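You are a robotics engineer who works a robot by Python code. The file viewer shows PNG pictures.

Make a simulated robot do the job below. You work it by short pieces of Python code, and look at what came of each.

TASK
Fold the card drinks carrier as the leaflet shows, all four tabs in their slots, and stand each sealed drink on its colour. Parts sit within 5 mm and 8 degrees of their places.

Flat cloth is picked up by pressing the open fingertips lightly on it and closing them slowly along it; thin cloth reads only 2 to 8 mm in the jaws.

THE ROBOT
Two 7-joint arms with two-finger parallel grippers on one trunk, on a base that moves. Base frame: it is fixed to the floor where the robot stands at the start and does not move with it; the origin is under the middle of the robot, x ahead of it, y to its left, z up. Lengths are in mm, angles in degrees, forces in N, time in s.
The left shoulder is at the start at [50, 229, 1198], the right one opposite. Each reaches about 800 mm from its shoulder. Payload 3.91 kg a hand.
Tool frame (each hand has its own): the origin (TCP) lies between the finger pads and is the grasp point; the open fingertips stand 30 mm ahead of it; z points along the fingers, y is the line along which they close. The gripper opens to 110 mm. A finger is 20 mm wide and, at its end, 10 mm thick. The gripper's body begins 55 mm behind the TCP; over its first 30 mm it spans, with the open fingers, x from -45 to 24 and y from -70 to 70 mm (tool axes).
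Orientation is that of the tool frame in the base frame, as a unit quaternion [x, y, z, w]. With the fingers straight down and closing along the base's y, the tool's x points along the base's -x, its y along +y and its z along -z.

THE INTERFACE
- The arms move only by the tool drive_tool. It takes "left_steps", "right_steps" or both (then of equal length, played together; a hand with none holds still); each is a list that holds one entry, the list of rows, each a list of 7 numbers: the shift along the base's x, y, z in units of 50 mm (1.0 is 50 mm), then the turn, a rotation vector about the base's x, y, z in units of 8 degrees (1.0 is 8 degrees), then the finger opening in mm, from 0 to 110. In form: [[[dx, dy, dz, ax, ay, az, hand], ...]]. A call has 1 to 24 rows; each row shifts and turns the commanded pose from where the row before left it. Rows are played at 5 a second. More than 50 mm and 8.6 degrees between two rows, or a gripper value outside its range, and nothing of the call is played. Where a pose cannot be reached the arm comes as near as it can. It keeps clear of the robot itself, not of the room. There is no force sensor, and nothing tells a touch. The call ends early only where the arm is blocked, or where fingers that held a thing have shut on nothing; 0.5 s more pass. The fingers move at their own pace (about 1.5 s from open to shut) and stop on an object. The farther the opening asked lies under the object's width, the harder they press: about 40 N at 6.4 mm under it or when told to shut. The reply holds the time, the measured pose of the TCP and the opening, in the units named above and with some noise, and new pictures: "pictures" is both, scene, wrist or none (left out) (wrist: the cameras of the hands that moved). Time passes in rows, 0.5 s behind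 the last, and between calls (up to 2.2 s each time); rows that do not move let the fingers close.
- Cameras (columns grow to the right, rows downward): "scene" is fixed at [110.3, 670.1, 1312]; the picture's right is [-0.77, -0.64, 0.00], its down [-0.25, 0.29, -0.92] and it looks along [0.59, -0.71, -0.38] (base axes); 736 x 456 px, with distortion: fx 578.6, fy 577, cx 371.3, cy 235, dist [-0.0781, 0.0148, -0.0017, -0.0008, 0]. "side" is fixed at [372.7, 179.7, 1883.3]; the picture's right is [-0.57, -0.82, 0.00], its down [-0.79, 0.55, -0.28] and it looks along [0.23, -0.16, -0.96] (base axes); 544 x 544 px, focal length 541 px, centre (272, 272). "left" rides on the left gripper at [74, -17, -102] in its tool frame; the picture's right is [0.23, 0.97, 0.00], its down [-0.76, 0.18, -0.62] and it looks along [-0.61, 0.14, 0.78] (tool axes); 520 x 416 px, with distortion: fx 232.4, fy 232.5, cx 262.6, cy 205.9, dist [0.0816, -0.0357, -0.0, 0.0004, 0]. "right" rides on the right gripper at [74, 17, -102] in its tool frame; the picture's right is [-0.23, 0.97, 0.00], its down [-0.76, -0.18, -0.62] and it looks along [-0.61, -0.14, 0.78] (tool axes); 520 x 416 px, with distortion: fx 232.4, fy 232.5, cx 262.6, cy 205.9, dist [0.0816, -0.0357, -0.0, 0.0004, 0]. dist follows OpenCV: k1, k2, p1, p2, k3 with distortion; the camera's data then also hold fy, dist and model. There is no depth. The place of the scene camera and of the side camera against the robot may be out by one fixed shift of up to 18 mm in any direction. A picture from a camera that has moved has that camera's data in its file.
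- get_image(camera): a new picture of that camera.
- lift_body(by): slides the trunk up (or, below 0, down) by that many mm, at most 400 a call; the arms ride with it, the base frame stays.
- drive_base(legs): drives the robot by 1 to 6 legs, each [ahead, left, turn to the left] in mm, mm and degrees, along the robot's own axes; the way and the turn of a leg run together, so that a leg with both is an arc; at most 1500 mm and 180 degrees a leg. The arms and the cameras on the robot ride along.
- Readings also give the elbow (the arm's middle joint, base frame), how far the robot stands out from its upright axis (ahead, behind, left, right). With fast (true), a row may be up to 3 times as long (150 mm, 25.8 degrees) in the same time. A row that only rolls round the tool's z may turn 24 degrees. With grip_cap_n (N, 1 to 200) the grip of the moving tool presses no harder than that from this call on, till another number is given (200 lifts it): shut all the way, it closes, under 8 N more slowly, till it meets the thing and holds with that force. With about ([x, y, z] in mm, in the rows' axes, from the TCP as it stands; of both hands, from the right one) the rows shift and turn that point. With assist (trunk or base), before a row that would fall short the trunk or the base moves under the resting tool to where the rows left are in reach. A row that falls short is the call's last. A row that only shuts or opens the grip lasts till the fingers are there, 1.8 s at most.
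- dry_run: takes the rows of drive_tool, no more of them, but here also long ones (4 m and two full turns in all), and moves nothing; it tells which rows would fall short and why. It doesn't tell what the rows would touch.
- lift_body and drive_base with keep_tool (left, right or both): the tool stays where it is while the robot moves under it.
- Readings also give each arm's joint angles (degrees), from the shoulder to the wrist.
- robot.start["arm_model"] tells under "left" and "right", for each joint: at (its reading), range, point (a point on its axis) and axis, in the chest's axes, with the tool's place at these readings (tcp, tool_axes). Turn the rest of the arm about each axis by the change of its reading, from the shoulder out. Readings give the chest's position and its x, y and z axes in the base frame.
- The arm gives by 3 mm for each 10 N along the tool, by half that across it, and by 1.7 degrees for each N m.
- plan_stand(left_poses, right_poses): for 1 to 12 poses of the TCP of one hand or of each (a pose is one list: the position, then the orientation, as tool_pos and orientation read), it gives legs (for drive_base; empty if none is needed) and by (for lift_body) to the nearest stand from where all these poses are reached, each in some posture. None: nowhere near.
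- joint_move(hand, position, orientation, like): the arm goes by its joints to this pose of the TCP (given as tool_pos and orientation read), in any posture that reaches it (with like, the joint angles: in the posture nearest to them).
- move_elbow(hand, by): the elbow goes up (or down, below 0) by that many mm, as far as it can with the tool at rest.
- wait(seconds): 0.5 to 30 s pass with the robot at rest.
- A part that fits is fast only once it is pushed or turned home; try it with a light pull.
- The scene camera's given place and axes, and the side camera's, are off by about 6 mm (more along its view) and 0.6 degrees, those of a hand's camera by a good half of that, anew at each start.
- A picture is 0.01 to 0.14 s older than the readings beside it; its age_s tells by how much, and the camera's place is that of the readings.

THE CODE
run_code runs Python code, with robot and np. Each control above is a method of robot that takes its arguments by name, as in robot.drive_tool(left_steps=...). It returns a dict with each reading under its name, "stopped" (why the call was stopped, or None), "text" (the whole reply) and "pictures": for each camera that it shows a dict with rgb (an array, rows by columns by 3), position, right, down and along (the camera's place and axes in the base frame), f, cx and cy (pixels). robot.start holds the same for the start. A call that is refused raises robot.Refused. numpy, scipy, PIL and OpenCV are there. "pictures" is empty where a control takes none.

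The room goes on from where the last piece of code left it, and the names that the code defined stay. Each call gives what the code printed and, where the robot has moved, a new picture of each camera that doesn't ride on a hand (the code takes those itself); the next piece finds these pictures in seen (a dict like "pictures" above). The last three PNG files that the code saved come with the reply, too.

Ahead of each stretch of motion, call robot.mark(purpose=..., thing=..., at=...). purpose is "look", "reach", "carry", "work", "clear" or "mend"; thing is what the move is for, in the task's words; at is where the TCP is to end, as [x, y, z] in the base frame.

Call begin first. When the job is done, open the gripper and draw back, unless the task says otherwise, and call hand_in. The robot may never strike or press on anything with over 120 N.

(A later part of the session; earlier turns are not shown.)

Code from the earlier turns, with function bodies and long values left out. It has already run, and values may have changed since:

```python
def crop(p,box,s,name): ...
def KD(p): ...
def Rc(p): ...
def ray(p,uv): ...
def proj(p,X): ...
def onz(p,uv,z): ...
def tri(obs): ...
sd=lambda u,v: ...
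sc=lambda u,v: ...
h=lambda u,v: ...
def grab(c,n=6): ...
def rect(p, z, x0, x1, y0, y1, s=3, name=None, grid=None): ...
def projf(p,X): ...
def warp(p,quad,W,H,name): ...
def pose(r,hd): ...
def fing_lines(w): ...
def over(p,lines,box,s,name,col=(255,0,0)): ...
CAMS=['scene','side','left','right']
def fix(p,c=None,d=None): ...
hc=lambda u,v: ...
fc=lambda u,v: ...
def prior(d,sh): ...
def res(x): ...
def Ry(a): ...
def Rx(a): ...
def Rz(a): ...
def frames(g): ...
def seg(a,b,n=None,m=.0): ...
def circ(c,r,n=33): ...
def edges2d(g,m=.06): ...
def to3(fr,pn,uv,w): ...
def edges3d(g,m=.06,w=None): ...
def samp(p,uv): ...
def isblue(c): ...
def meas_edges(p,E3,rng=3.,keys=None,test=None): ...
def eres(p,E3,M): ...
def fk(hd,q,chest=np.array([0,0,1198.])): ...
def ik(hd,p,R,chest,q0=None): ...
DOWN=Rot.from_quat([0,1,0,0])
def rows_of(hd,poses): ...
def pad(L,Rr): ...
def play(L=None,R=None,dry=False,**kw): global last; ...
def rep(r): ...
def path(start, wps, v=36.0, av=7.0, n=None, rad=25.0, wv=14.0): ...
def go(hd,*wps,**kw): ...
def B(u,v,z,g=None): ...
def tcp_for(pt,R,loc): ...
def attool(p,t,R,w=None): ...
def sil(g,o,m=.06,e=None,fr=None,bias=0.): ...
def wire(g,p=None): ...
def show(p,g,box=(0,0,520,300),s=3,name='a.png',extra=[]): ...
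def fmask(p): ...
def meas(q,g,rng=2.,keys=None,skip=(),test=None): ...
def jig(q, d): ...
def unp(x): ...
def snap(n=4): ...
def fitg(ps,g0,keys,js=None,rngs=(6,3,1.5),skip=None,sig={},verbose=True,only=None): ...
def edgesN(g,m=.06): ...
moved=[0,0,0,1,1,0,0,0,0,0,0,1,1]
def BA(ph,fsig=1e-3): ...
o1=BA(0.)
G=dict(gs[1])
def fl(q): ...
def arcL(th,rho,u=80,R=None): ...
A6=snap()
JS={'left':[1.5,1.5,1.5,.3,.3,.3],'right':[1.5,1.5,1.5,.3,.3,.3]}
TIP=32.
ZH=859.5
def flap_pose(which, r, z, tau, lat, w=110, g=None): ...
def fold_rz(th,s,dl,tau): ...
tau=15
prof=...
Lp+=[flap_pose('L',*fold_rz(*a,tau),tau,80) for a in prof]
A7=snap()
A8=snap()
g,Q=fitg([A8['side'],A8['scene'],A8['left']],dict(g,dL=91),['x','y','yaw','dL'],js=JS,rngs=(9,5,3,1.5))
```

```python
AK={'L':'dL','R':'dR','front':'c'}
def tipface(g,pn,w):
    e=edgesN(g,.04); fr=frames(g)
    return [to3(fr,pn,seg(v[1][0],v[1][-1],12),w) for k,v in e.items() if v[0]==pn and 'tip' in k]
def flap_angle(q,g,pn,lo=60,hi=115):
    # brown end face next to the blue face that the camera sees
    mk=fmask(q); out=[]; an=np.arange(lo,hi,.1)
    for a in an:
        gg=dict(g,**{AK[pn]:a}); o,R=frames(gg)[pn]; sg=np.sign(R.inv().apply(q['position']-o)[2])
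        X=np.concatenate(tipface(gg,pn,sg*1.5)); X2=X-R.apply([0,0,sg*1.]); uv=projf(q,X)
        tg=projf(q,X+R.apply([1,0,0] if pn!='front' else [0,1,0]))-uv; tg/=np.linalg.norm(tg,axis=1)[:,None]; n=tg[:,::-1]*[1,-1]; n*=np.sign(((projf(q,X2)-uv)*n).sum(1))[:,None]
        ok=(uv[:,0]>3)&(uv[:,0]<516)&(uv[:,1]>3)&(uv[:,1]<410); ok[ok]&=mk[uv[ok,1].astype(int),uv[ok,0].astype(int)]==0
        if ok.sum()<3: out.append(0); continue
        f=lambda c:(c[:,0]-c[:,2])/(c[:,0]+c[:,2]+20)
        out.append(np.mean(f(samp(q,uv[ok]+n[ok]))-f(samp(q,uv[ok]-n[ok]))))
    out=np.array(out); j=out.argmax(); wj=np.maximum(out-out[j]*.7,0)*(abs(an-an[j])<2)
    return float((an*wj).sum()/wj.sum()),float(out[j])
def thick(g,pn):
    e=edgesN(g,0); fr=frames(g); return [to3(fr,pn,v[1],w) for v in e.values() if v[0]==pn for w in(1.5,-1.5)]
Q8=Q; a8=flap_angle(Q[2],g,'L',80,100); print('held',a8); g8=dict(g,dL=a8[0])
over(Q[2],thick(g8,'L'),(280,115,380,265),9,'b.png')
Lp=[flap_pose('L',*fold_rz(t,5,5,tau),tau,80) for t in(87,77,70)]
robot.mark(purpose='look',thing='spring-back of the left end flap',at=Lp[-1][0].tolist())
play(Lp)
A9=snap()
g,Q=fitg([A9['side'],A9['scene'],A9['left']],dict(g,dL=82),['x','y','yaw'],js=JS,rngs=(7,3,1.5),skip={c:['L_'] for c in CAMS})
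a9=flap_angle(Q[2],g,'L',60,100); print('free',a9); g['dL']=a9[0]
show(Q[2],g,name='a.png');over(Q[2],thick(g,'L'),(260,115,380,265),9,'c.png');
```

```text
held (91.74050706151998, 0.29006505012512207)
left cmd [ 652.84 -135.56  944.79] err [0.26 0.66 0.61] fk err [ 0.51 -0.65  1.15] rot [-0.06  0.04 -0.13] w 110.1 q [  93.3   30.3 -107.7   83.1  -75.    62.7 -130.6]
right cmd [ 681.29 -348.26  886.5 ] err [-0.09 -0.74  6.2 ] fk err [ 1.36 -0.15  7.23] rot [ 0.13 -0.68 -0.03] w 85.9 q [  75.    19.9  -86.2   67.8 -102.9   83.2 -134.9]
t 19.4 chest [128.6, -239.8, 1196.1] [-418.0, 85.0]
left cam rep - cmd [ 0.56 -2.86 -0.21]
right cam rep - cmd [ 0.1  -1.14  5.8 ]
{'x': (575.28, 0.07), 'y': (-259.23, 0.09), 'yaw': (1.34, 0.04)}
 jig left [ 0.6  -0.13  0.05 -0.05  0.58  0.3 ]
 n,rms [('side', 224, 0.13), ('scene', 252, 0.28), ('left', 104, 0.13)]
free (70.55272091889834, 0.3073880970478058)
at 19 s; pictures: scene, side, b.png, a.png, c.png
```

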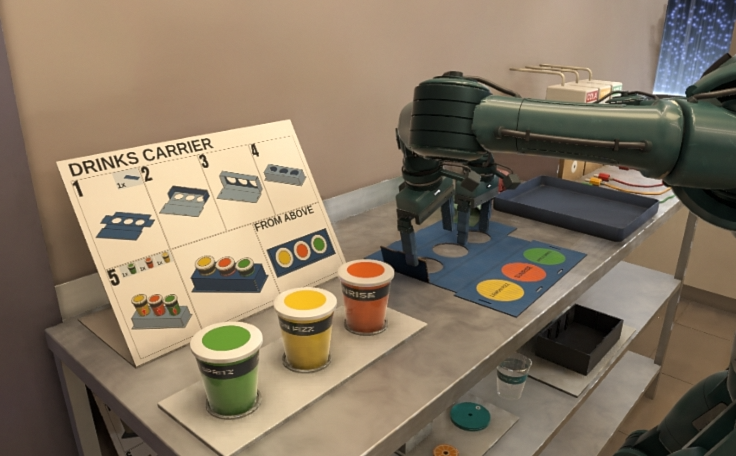

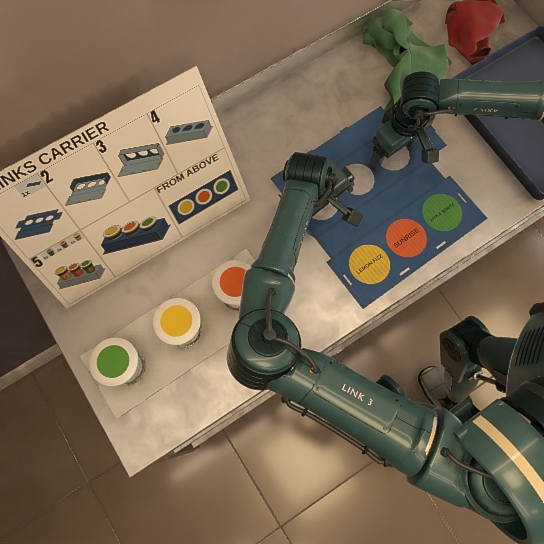

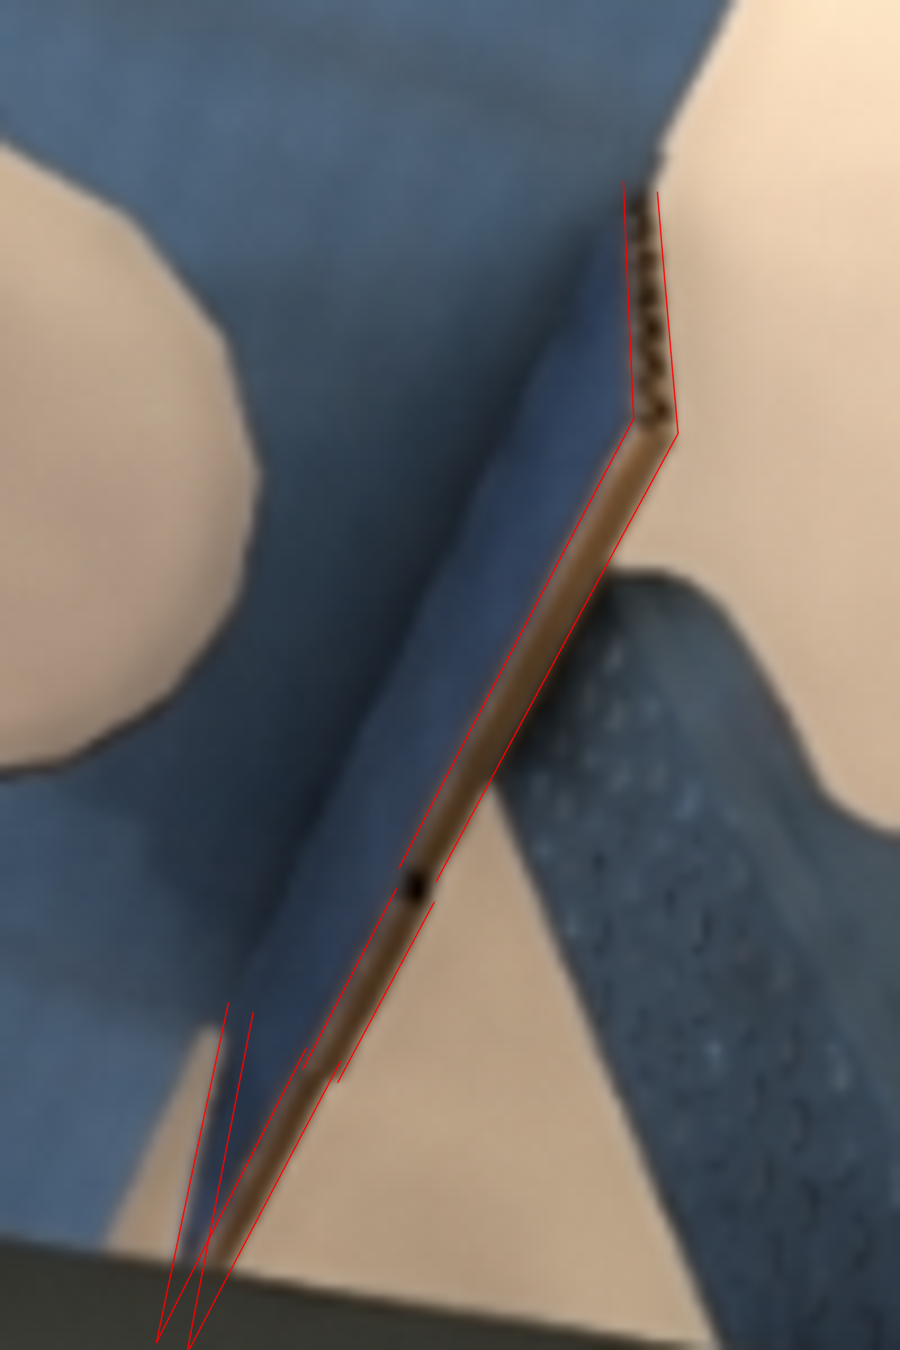

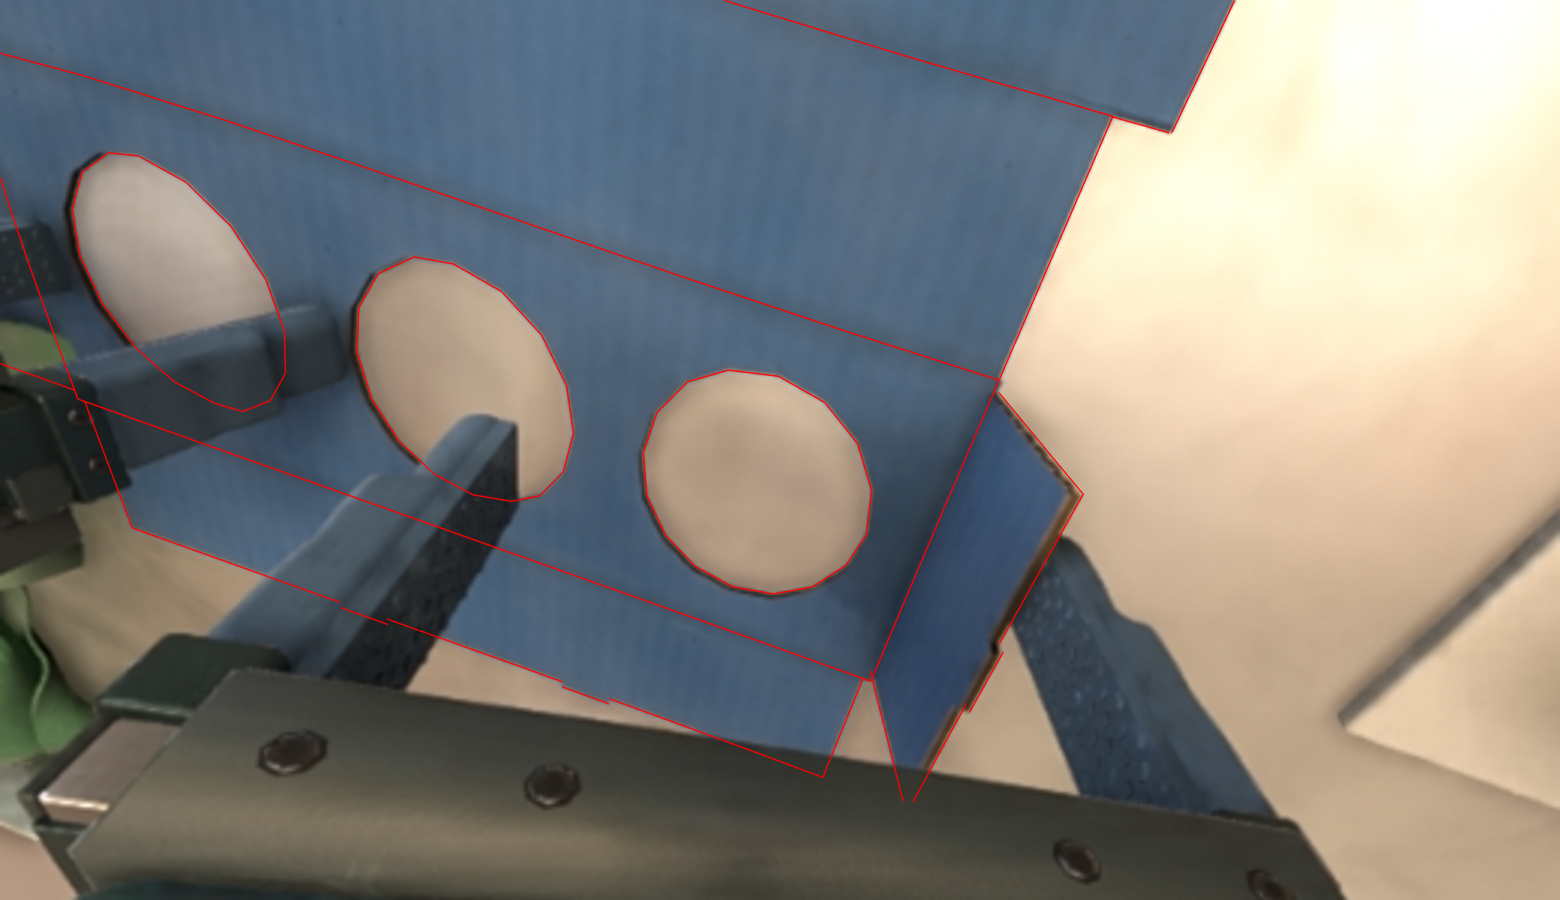

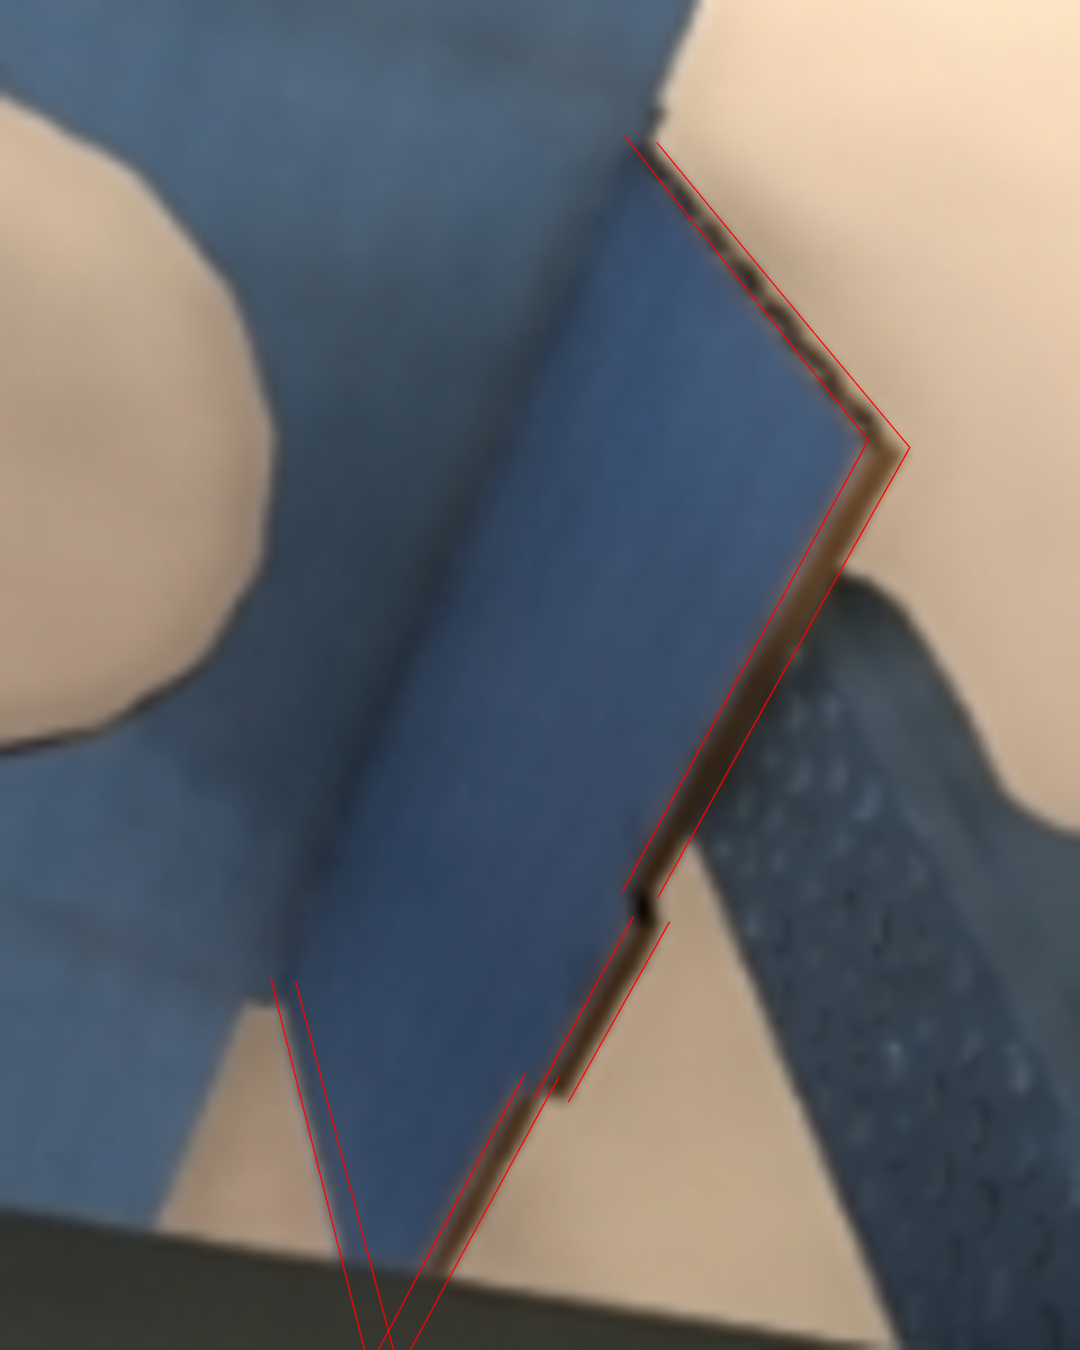

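```python
G.update(x=g['x'],y=g['y'],yaw=g['yaw'])
def look_flap(hd,pn,guess,name=None,box=None,fixed=('side','scene')):
    A=snap(); sk=[pn+'_']
    g,Q=fitg([A[c] for c in fixed]+[A[hd]],dict(G,**{AK[pn]:guess}),['x','y','yaw'],js=JS,rngs=(7,3,1.5),skip={c:sk for c in CAMS})
    a=flap_angle(Q[-1],g,pn,guess-14,guess+14); print('angle',a); g[AK[pn]]=a[0]
    if name: over(Q[-1],thick(g,pn),box,min(1400/(box[2]-box[0]),1000/(box[3]-box[1])),name)
    return A,g,Q
Lp=[flap_pose('L',*fold_rz(t,5,4.5,tau),tau,80) for t in(78,92,105,112,115.5)]
robot.mark(purpose='work',thing='left end flap of the carrier (overbend the crease)',at=Lp[-1][0].tolist())
play(Lp)
A10,g10,Q10=look_flap('left','L',114,'a.png',(260,115,400,265))
Lp=[flap_pose('L',*fold_rz(t,5,4.5,tau),tau,80) for t in(109,96,84,78)]
play(Lp)
A11,g11,Q11=look_flap('left','L',86,'b.png',(260,115,400,265))
```

```text
left cmd [ 653.21 -169.64  944.92] err [-0.61 -0.06 -0.22] fk err [1.87 0.1  1.61] rot [ 0.18 -0.08 -0.17] w 110.1 q [  92.9   25.3 -107.1   80.7  -75.4   62.7 -127.6]
right cmd [ 681.29 -348.26  886.5 ] err [-0.09 -0.64  6.1 ] fk err [1.59 0.1  7.23] rot [ 0.02 -0.57  0.09] w 85.9 q [  75.    19.9  -86.2   67.8 -102.9   83.1 -135. ]
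t 20.9 chest [128.5, -239.8, 1196.1] [-418.0, 85.0]
left cam rep - cmd [ 1.5  -1.4   0.86]
right cam rep - cmd [ 0.   -1.14  5.8 ]
{'x': (575.15, 0.07), 'y': (-259.25, 0.09), 'yaw': (1.38, 0.04)}
 jig left [1.49 0.42 0.28 0.06 0.49 0.22]
 n,rms [('side', 211, 0.12), ('scene', 244, 0.28), ('left', 90, 0.16)]
angle (114.66386177108184, 0.2743610143661499)
left cmd [ 652.55 -141.51  947.28] err [-0.35 -0.09  0.52] fk err [ 0.5  -0.25 -0.56] rot [ 0.05  0.04 -0.19] w 110.1 q [  93.9   29.4 -108.5   82.9  -74.3   62.2 -130.2]
right cmd [ 681.29 -348.26  886.5 ] err [-0.09 -0.64  6.2 ] fk err [ 1.85 -0.33  6.25] rot [ 0.02 -0.57  0.09] w 85.9 q [  74.9   19.9  -86.2   67.7 -103.    83.  -135. ]
t 22.1 chest [128.9, -240.3, 1199.3] [-418.0, 85.0]
left cam rep - cmd [-0.04 -2.24 -0.2 ]
right cam rep - cmd [ 0.   -1.14  5.8 ]
{'x': (575.14, 0.07), 'y': (-259.23, 0.09), 'yaw': (1.4, 0.04)}
 jig left [ 0.75  0.72 -0.05 -0.06  0.63  0.21]
 n,rms [('side', 223, 0.12), ('scene', 253, 0.26), ('left', 105, 0.15)]
angle (77.01273759265182, 0.3069164752960205)
at 22 s; pictures: scene, side, a.png, b.png
```

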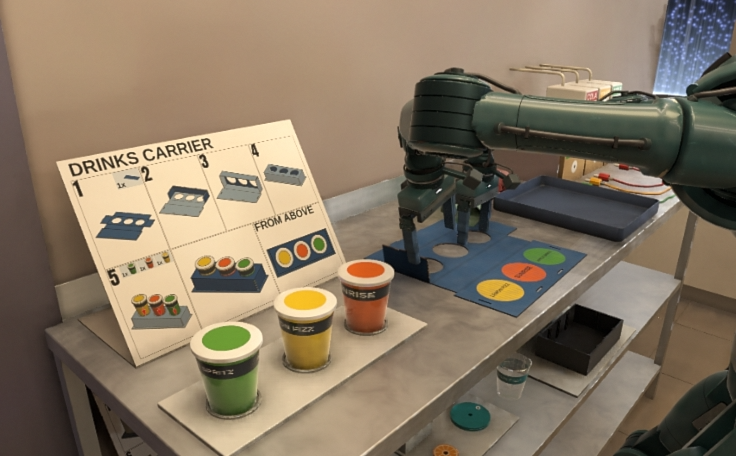

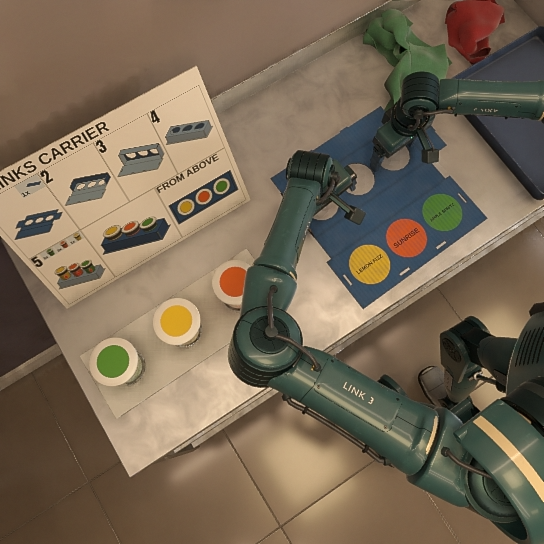

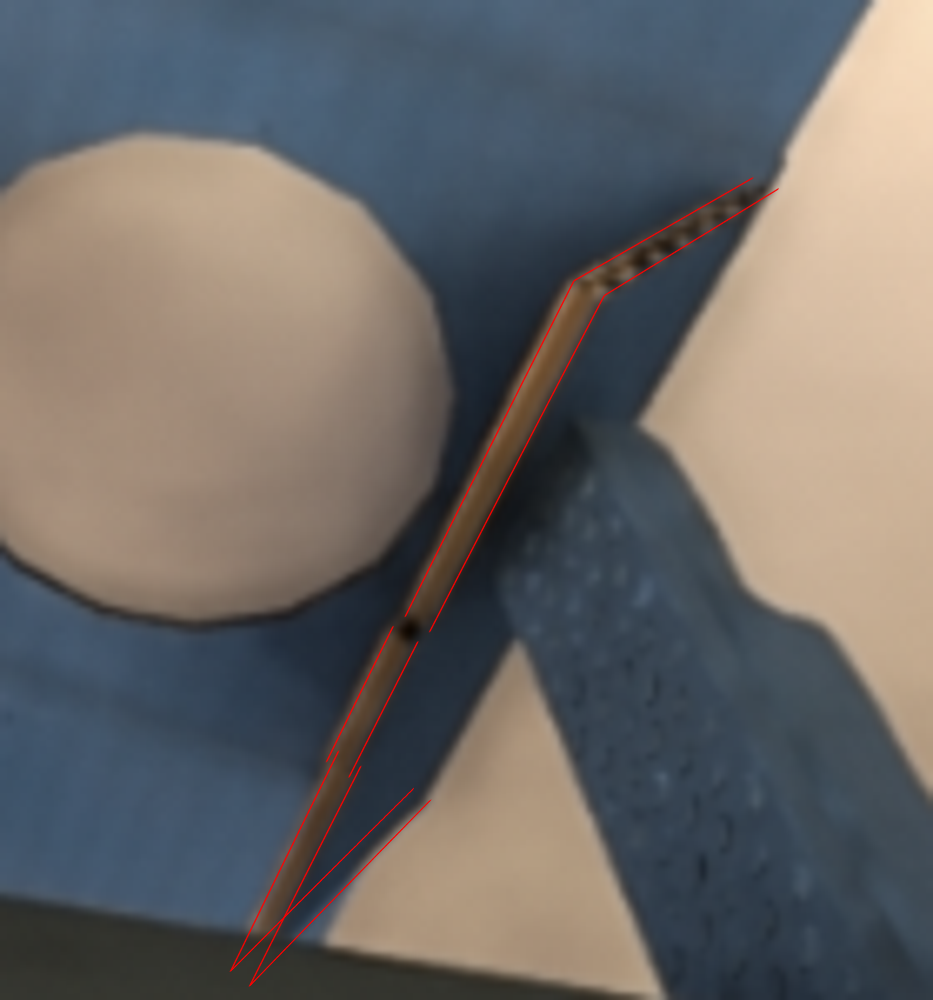

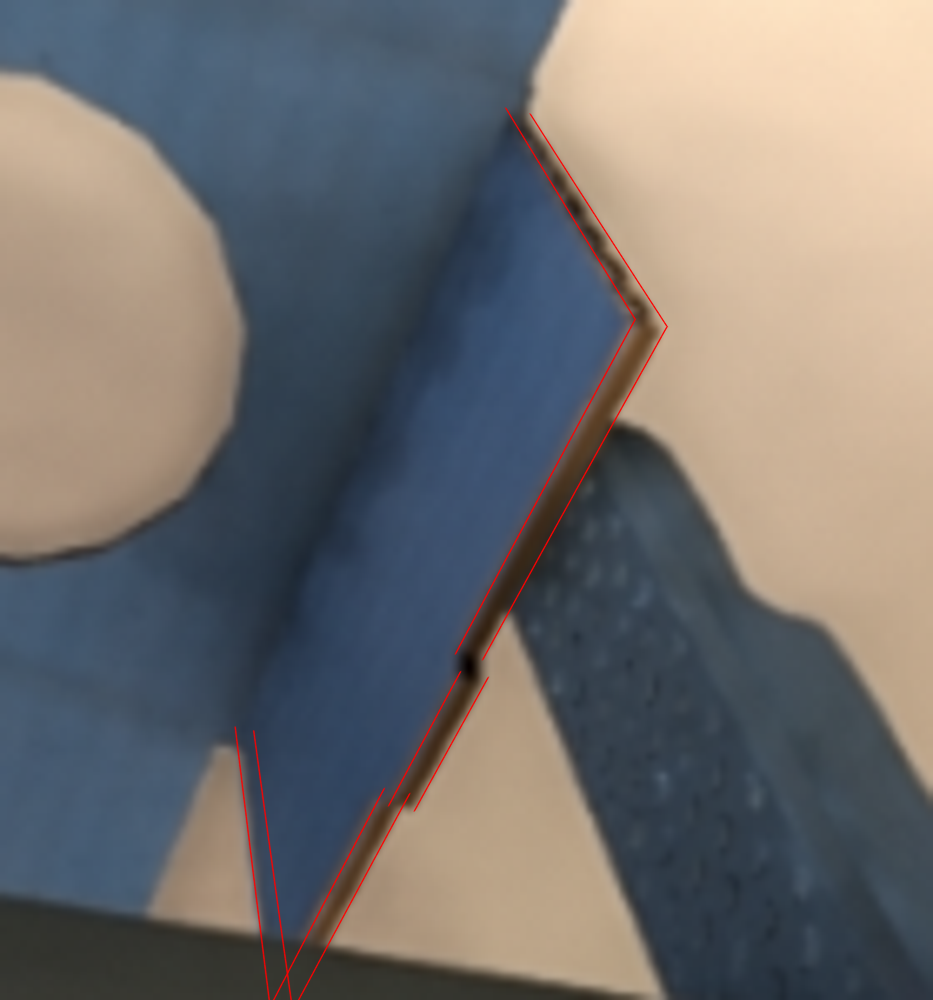

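```python
Lp=[flap_pose('L',r,z,tau,80) for r,z in((18,900),(29,895),(34,892))]
robot.mark(purpose='look',thing='spring-back of the left end flap',at=Lp[-1][0].tolist())
play(Lp)
A12,g12,Q12=look_flap('left','L',66,'b.png',(240,100,400,265))
```

```text
left cmd [ 652.01 -118.11  937.14] err [-1.51 -1.39 -0.64] fk err [-0.85 -1.13 -0.54] rot [-0.06 -0.08 -0.17] w 110.1 q [  92.9   32.6 -108.8   84.   -75.    61.6 -132.4]
right cmd [ 681.29 -348.26  886.5 ] err [-0.09 -0.64  6.1 ] fk err [ 1.85 -0.33  6.25] rot [ 0.02 -0.57  0.09] w 85.9 q [  74.9   19.9  -86.2   67.7 -103.    83.  -135. ]
t 23.2 chest [128.8, -240.4, 1199.2] [-418.0, 85.0]
left cam rep - cmd [-0.19 -1.44 -0.77]
right cam rep - cmd [ 0.   -1.14  5.8 ]
{'x': (575.14, 0.07), 'y': (-259.18, 0.09), 'yaw': (1.41, 0.04)}
 jig left [-0.62  0.52 -0.04 -0.1   0.54  0.25]
 n,rms [('side', 227, 0.12), ('scene', 248, 0.27), ('left', 89, 0.21)]
angle (55.77637724826578, 0.29449698328971863)
at 23 s; pictures: scene, side, b.png
```

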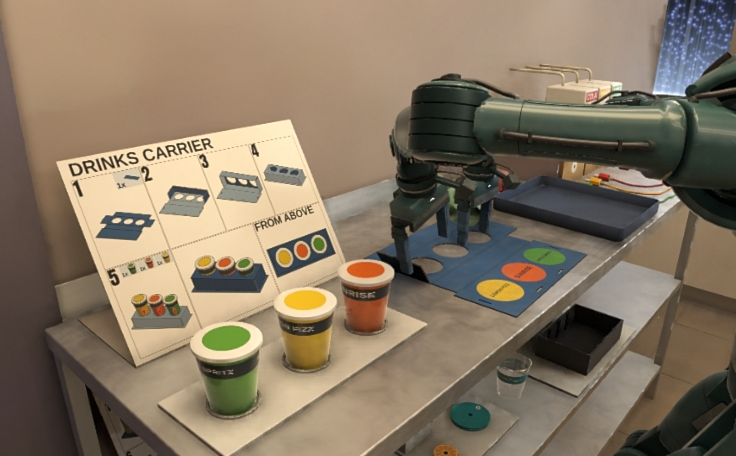

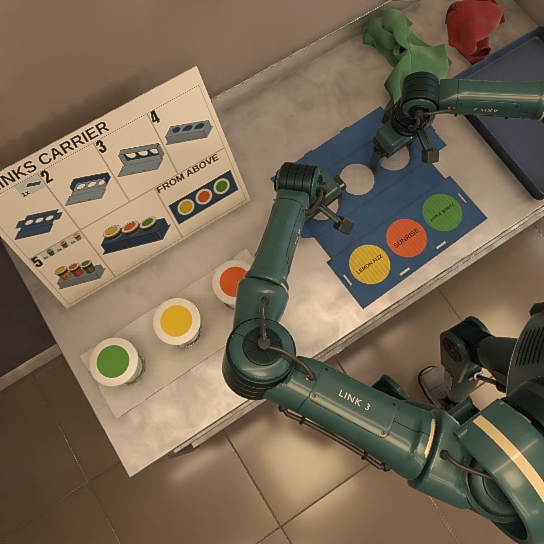

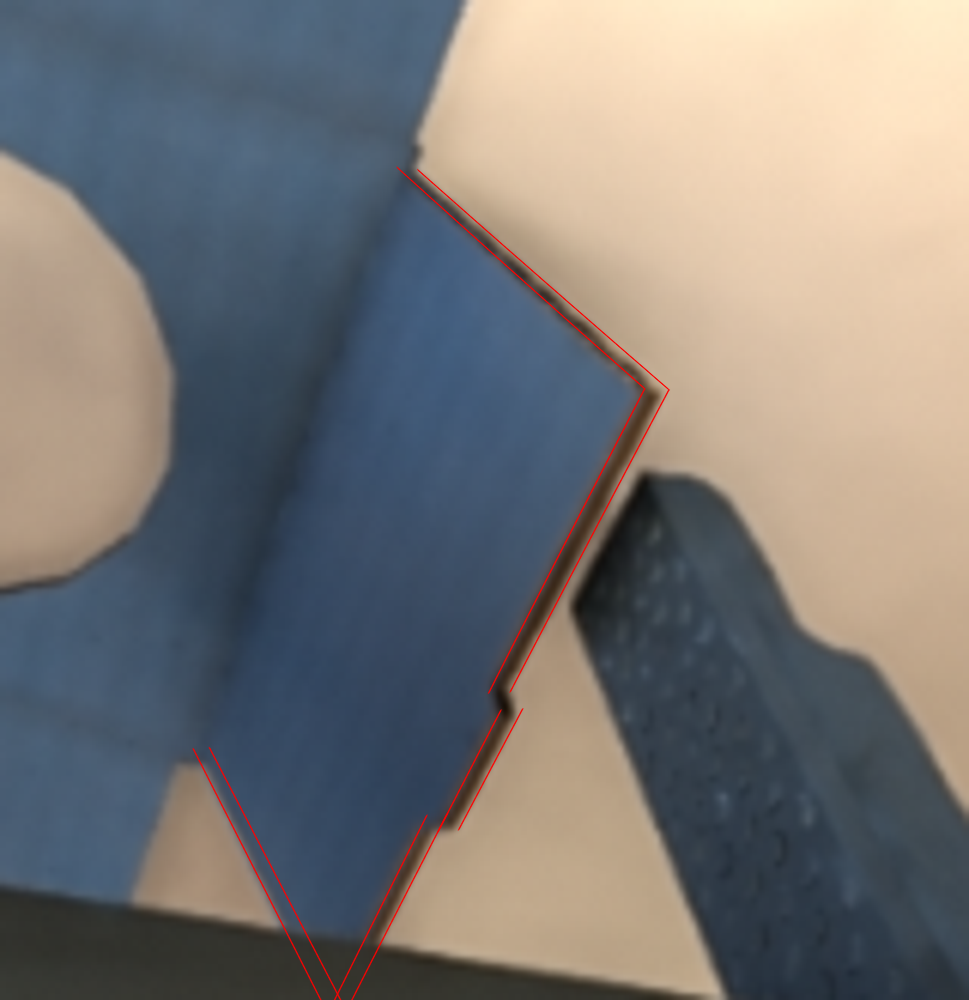

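```python
G.update(x=g12['x'],y=g12['y'],yaw=g12['yaw'])
Lp=[flap_pose('L',*fold_rz(t,5,5,tau),tau,80) for t in(58,74,94,114,132,144,150)]
robot.mark(purpose='work',thing='left end flap of the carrier (overbend the crease)',at=Lp[-1][0].tolist())
play(Lp)
A13,g13,Q13=look_flap('left','L',149,'a.png',(240,100,420,265))
Lp=[flap_pose('L',*fold_rz(t,5,5,tau),tau,80) for t in(142,124,102,82,68,62)]
play(Lp)
A14,g14,Q14=look_flap('left','L',78,'b.png',(240,100,400,265))
```

```text
left cmd [ 653.43 -188.79  927.65] err [-0.03 -0.91 -0.35] fk err [ 1.84 -0.2  -0.19] rot [ 0.18  0.05 -0.14] w 110.1 q [  90.9   21.8 -107.8   78.1  -76.2   60.9 -126.6]
right cmd [ 681.29 -348.26  886.5 ] err [-0.19 -0.54  6.1 ] fk err [ 1.85 -0.33  6.25] rot [ 0.02 -0.57  0.09] w 85.9 q [  74.9   19.9  -86.2   67.7 -103.    83.  -135. ]
t 25.0 chest [128.8, -240.3, 1199.2] [-418.0, 85.0]
left cam rep - cmd [ 0.79 -2.27 -0.17]
right cam rep - cmd [ 0.   -1.04  5.7 ]
{'x': (575.14, 0.07), 'y': (-259.23, 0.09), 'yaw': (1.39, 0.04)}
 jig left [ 1.57 -0.01  0.08  0.06  0.28  0.23]
 n,rms [('side', 215, 0.12), ('scene', 237, 0.26), ('left', 84, 0.16)]
angle (149.64580929617154, 0.240864560008049)
left cmd [ 651.97 -129.21  941.85] err [-0.57  0.81 -0.85] fk err [ 1.44 -0.05  4.13] rot [-0.06 -0.08 -0.24] w 110.1 q [  94.6   30.9 -109.7   83.4  -73.5   61.7 -131.7]
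right cmd [ 681.29 -348.26  886.5 ] err [-0.19 -0.04  5.9 ] fk err [ 1.99  0.12 10.95] rot [ 0.02 -0.57  0.09] w 85.9 q [  75.8   20.   -86.9   68.  -102.1   83.  -134.8]
t 26.7 chest [127.2, -240.5, 1194.6] [-418.0, 85.0]
left cam rep - cmd [ 0.76 -0.95  0.02]
right cam rep - cmd [ 0.   -0.74  5.8 ]
{'x': (575.09, 0.07), 'y': (-258.98, 0.09), 'yaw': (1.41, 0.04)}
 jig left [ 1.39  0.43  0.72 -0.1   0.55  0.13]
 n,rms [('side', 227, 0.12), ('scene', 249, 0.26), ('left', 100, 0.15)]
angle (74.90585569999162, 0.30555403232574463)
at 27 s; pictures: scene, side, a.png, b.png
```

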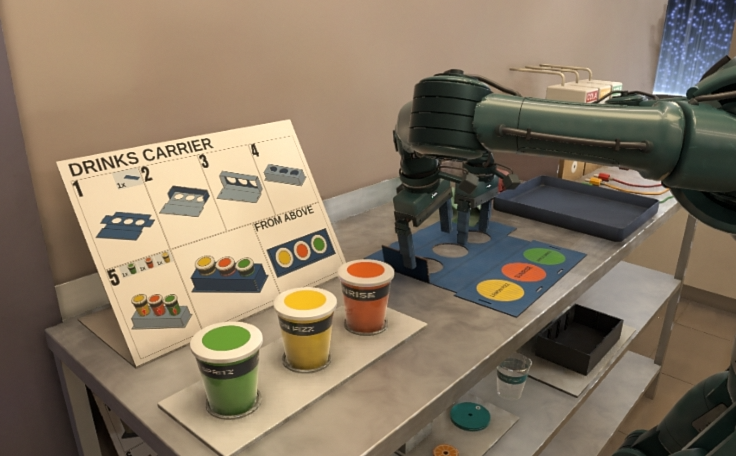

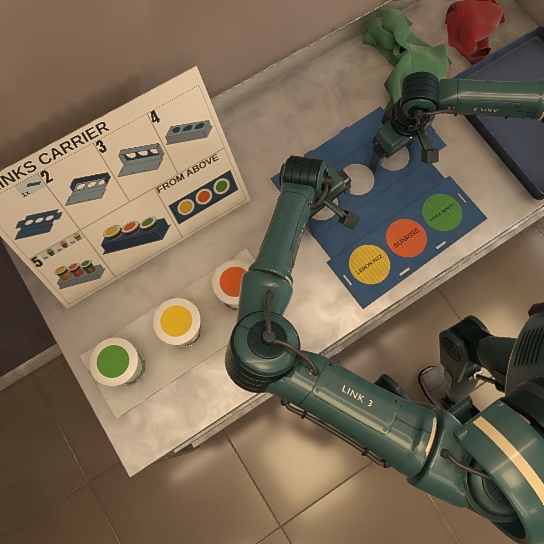

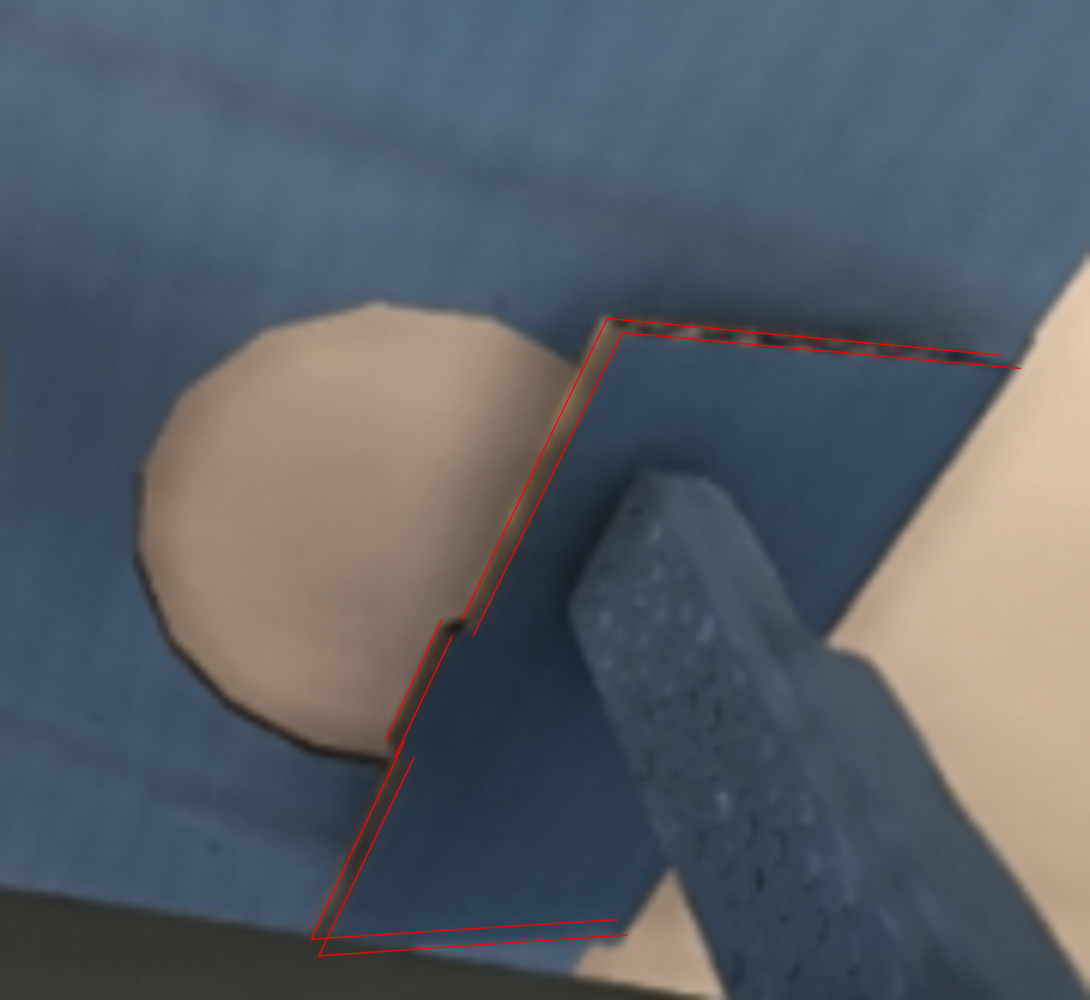

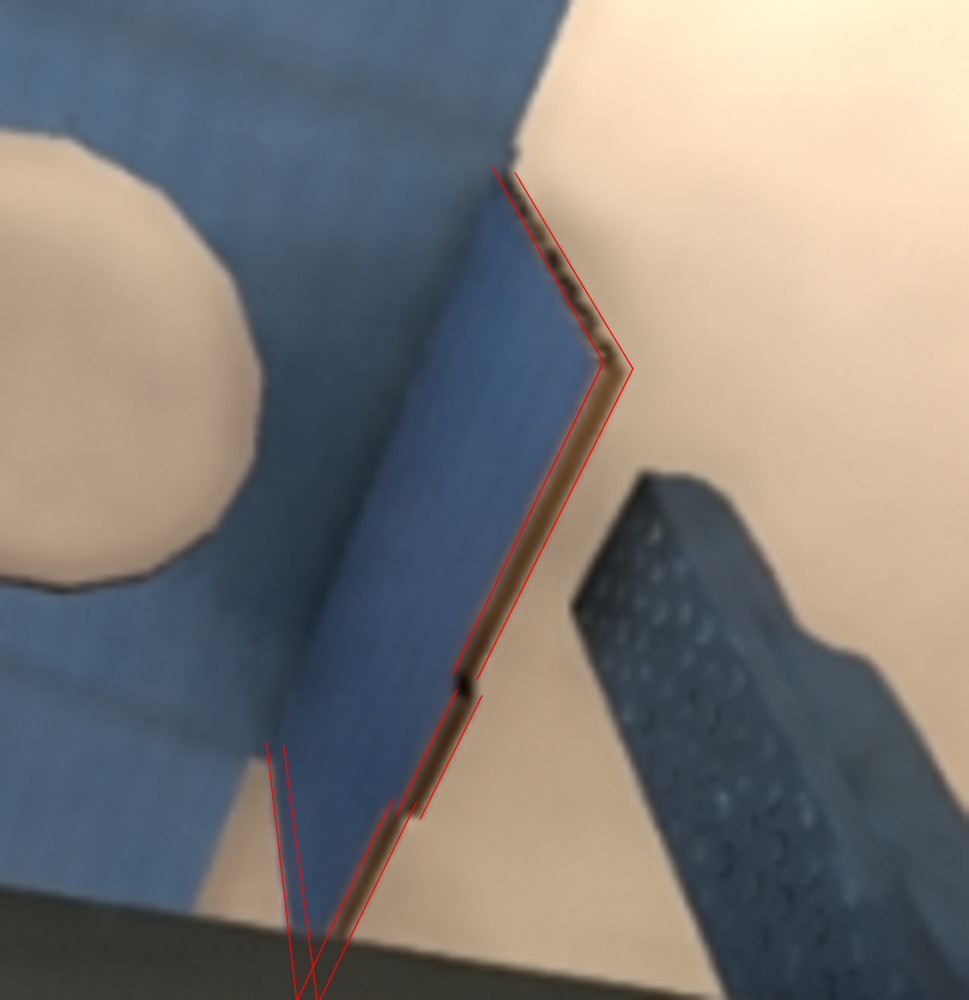

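```python
gs_,_,_,Qb,_=o1
for q,mv in zip(Qb,moved):
    if q['cam']=='scene': continue
    g=gs_[mv]; fr=frames(g); mk=fmask(q); o,R=fr['floor']; cc=R.inv().apply(q['position']-o)
    for nm,c,ax in(('L',[-53.5,150],1),('R',[-53.5,-150],1),('FL',[-106,47.5],0),('FR',[-106,-47.5],0)):
        c=np.array(c,float); outp=[]
        for a,span,wid in((ax,7,8),(1-ax,19,.5)):
            ss=np.arange(-span,span,.05); e=np.eye(2)[a]; f=np.eye(2)[1-a]
            uv=np.stack([projf(q,to3(fr,'floor',c+ss[:,None]*e+t*f,0)) for t in np.linspace(-wid,wid,9)])
            if uv.min()<1 or uv[...,0].max()>519 or uv[...,1].max()>415 or mk[uv[...,1].astype(int),uv[...,0].astype(int)].any(): continue
            pr_=samp(q,uv)[...,0].mean(0); th=(pr_.max()+np.median(pr_[:20]))/2; ii=np.where(pr_>th)[0]
            par=3*abs(cc[a]-c[a])/cc[2]
            outp.append((round(c[a]+(ss[ii[0]]+ss[ii[-1]])/2,2),round(ss[ii[-1]]-ss[ii[0]]+par,2),round(par,1)))
        if outp: print(q['cam'],mv,nm,np.array(outp).ravel())
print({k:round(v,2) for k,v in G.items()})
```

```text
side 0 L [150.32   5.15   0.9  -53.5   24.46   0.5 ]
side 0 R [-150.1     5.38    1.8   -53.5    23.76    0.5 ]
side 0 FL [-106.15    5.11    0.3    47.7    24.9     1.2 ]
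side 0 FR [-106.15    5.01    0.3   -47.45   24.78    1.5 ]
side 1 L [150.17   4.98   0.8  -53.7   24.4    0.4 ]
side 1 R [-150.05    5.3     1.7   -53.4    24.5     0.4 ]
side 1 FL [-106.18    5.      0.2    47.3    24.63    1.1 ]
side 1 FR [-106.18    5.      0.2   -47.65   24.71    1.4 ]
right 0 L [150.25   5.41   0.1  -54.1   23.53   2.6 ]
right 0 FL [-106.8     5.48    2.2    49.63   16.14    1.  ]
right 0 FR [-106.35    6.08    2.2   -46.22   22.66    1.8 ]
right 0 L [150.1    4.83   2.   -53.92  23.97   1.6 ]
right 0 R [-150.03    4.81    0.6   -53.9    23.42    1.6 ]
right 0 FL [-106.18    4.52    1.2    47.3    23.84    1.1 ]
right 0 FR [-106.15    4.77    1.2   -47.82   24.18    0.3 ]
{'x': 575.14, 'y': -259.18, 'z': 861.0, 'yaw': 1.41, 'FW': 162.15, 'FD': 118.13, 'H': 53.58, 'D': 105.8, 'W': 150.13, 'F': 53.41, 'E': 53.41, 'hr': 36.04, 'pit': 95.09, 'dr': 40.8, 'du': 53.78, 'hu': 52.9, 'eg': 3.33, 'su': 105.0, 'sv': 150.5, 't': 3.0, 'a': 0.0, 'b': 0.0, 'c': 0.0, 'dL': 8.04, 'dR': 0.0, 'rx': 0.0, 'ry': 0.0, 'fg': 2.79, 'tb': 2.83, 'tw': 10.0, 'sw': 2.3, 'x2': 576.1, 'y2': -259.24, 'yaw2': 1.32, 'ph': 0.0}
at 27 s; pictures: none, as the robot has not moved
```

```python
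G.update(x=g14['x'],y=-259.1,yaw=g14['yaw'],su=106.2,sv=150.1,sw=2.5)
Lp=[flap_pose('L',*fold_rz(t,5,dl,ta),ta,80,w) for t,dl,ta,w in((74,5,14,98),(92,5,12,86),(112,5,10,74),(132,4,7,62),(150,3,4.5,50),(163,2,3,50),(172,1.5,2,50))]
Lp+=[flap_pose('L',-47,864.2,2,80,50)]
robot.mark(purpose='work',thing='left end flap of the carrier (press the crease flat)',at=Lp[-1][0].tolist())
play(Lp)
A15=snap()
g15,Q15=fitg([A15['side'],A15['scene'],A15['left']],dict(G,dL=176),['x','y','yaw'],js=JS,skip={c:['L_','hole1'] for c in CAMS})
over(Q15[2],thick(g15,'L'),(200,80,420,265),6,'a.png');show(Q15[2],g15,name='b.png');
```

```text
left cmd [ 653.11 -177.88  897.05] err [-0.31  0.38  2.15] fk err [0.81 0.13 6.28] rot [ 0.4  -0.2  -0.04] w 49.7 q [  92.7   14.9 -114.8   74.2  -79.6   66.2 -122. ]
right cmd [ 681.29 -348.26  886.5 ] err [-0.39 -0.14  5.9 ] fk err [ 1.69  0.37 10.07] rot [ 0.02 -0.69 -0.03] w 85.9 q [  75.7   20.   -86.9   68.  -102.1   82.9 -134.8]
t 28.7 chest [127.1, -239.6, 1193.5] [-414.0, 89.0]
left cam rep - cmd [ 0.54 -2.66  2.22]
right cam rep - cmd [-0.3  -0.74  5.7 ]
{'x': (575.03, 0.07), 'y': (-259.01, 0.09), 'yaw': (1.35, 0.04)}
 jig left [0.46 0.74 2.73 0.37 0.11 0.29]
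 n,rms [('side', 204, 0.11), ('scene', 223, 0.26), ('left', 36, 0.19)]
at 29 s; pictures: scene, side, a.png, b.png
```

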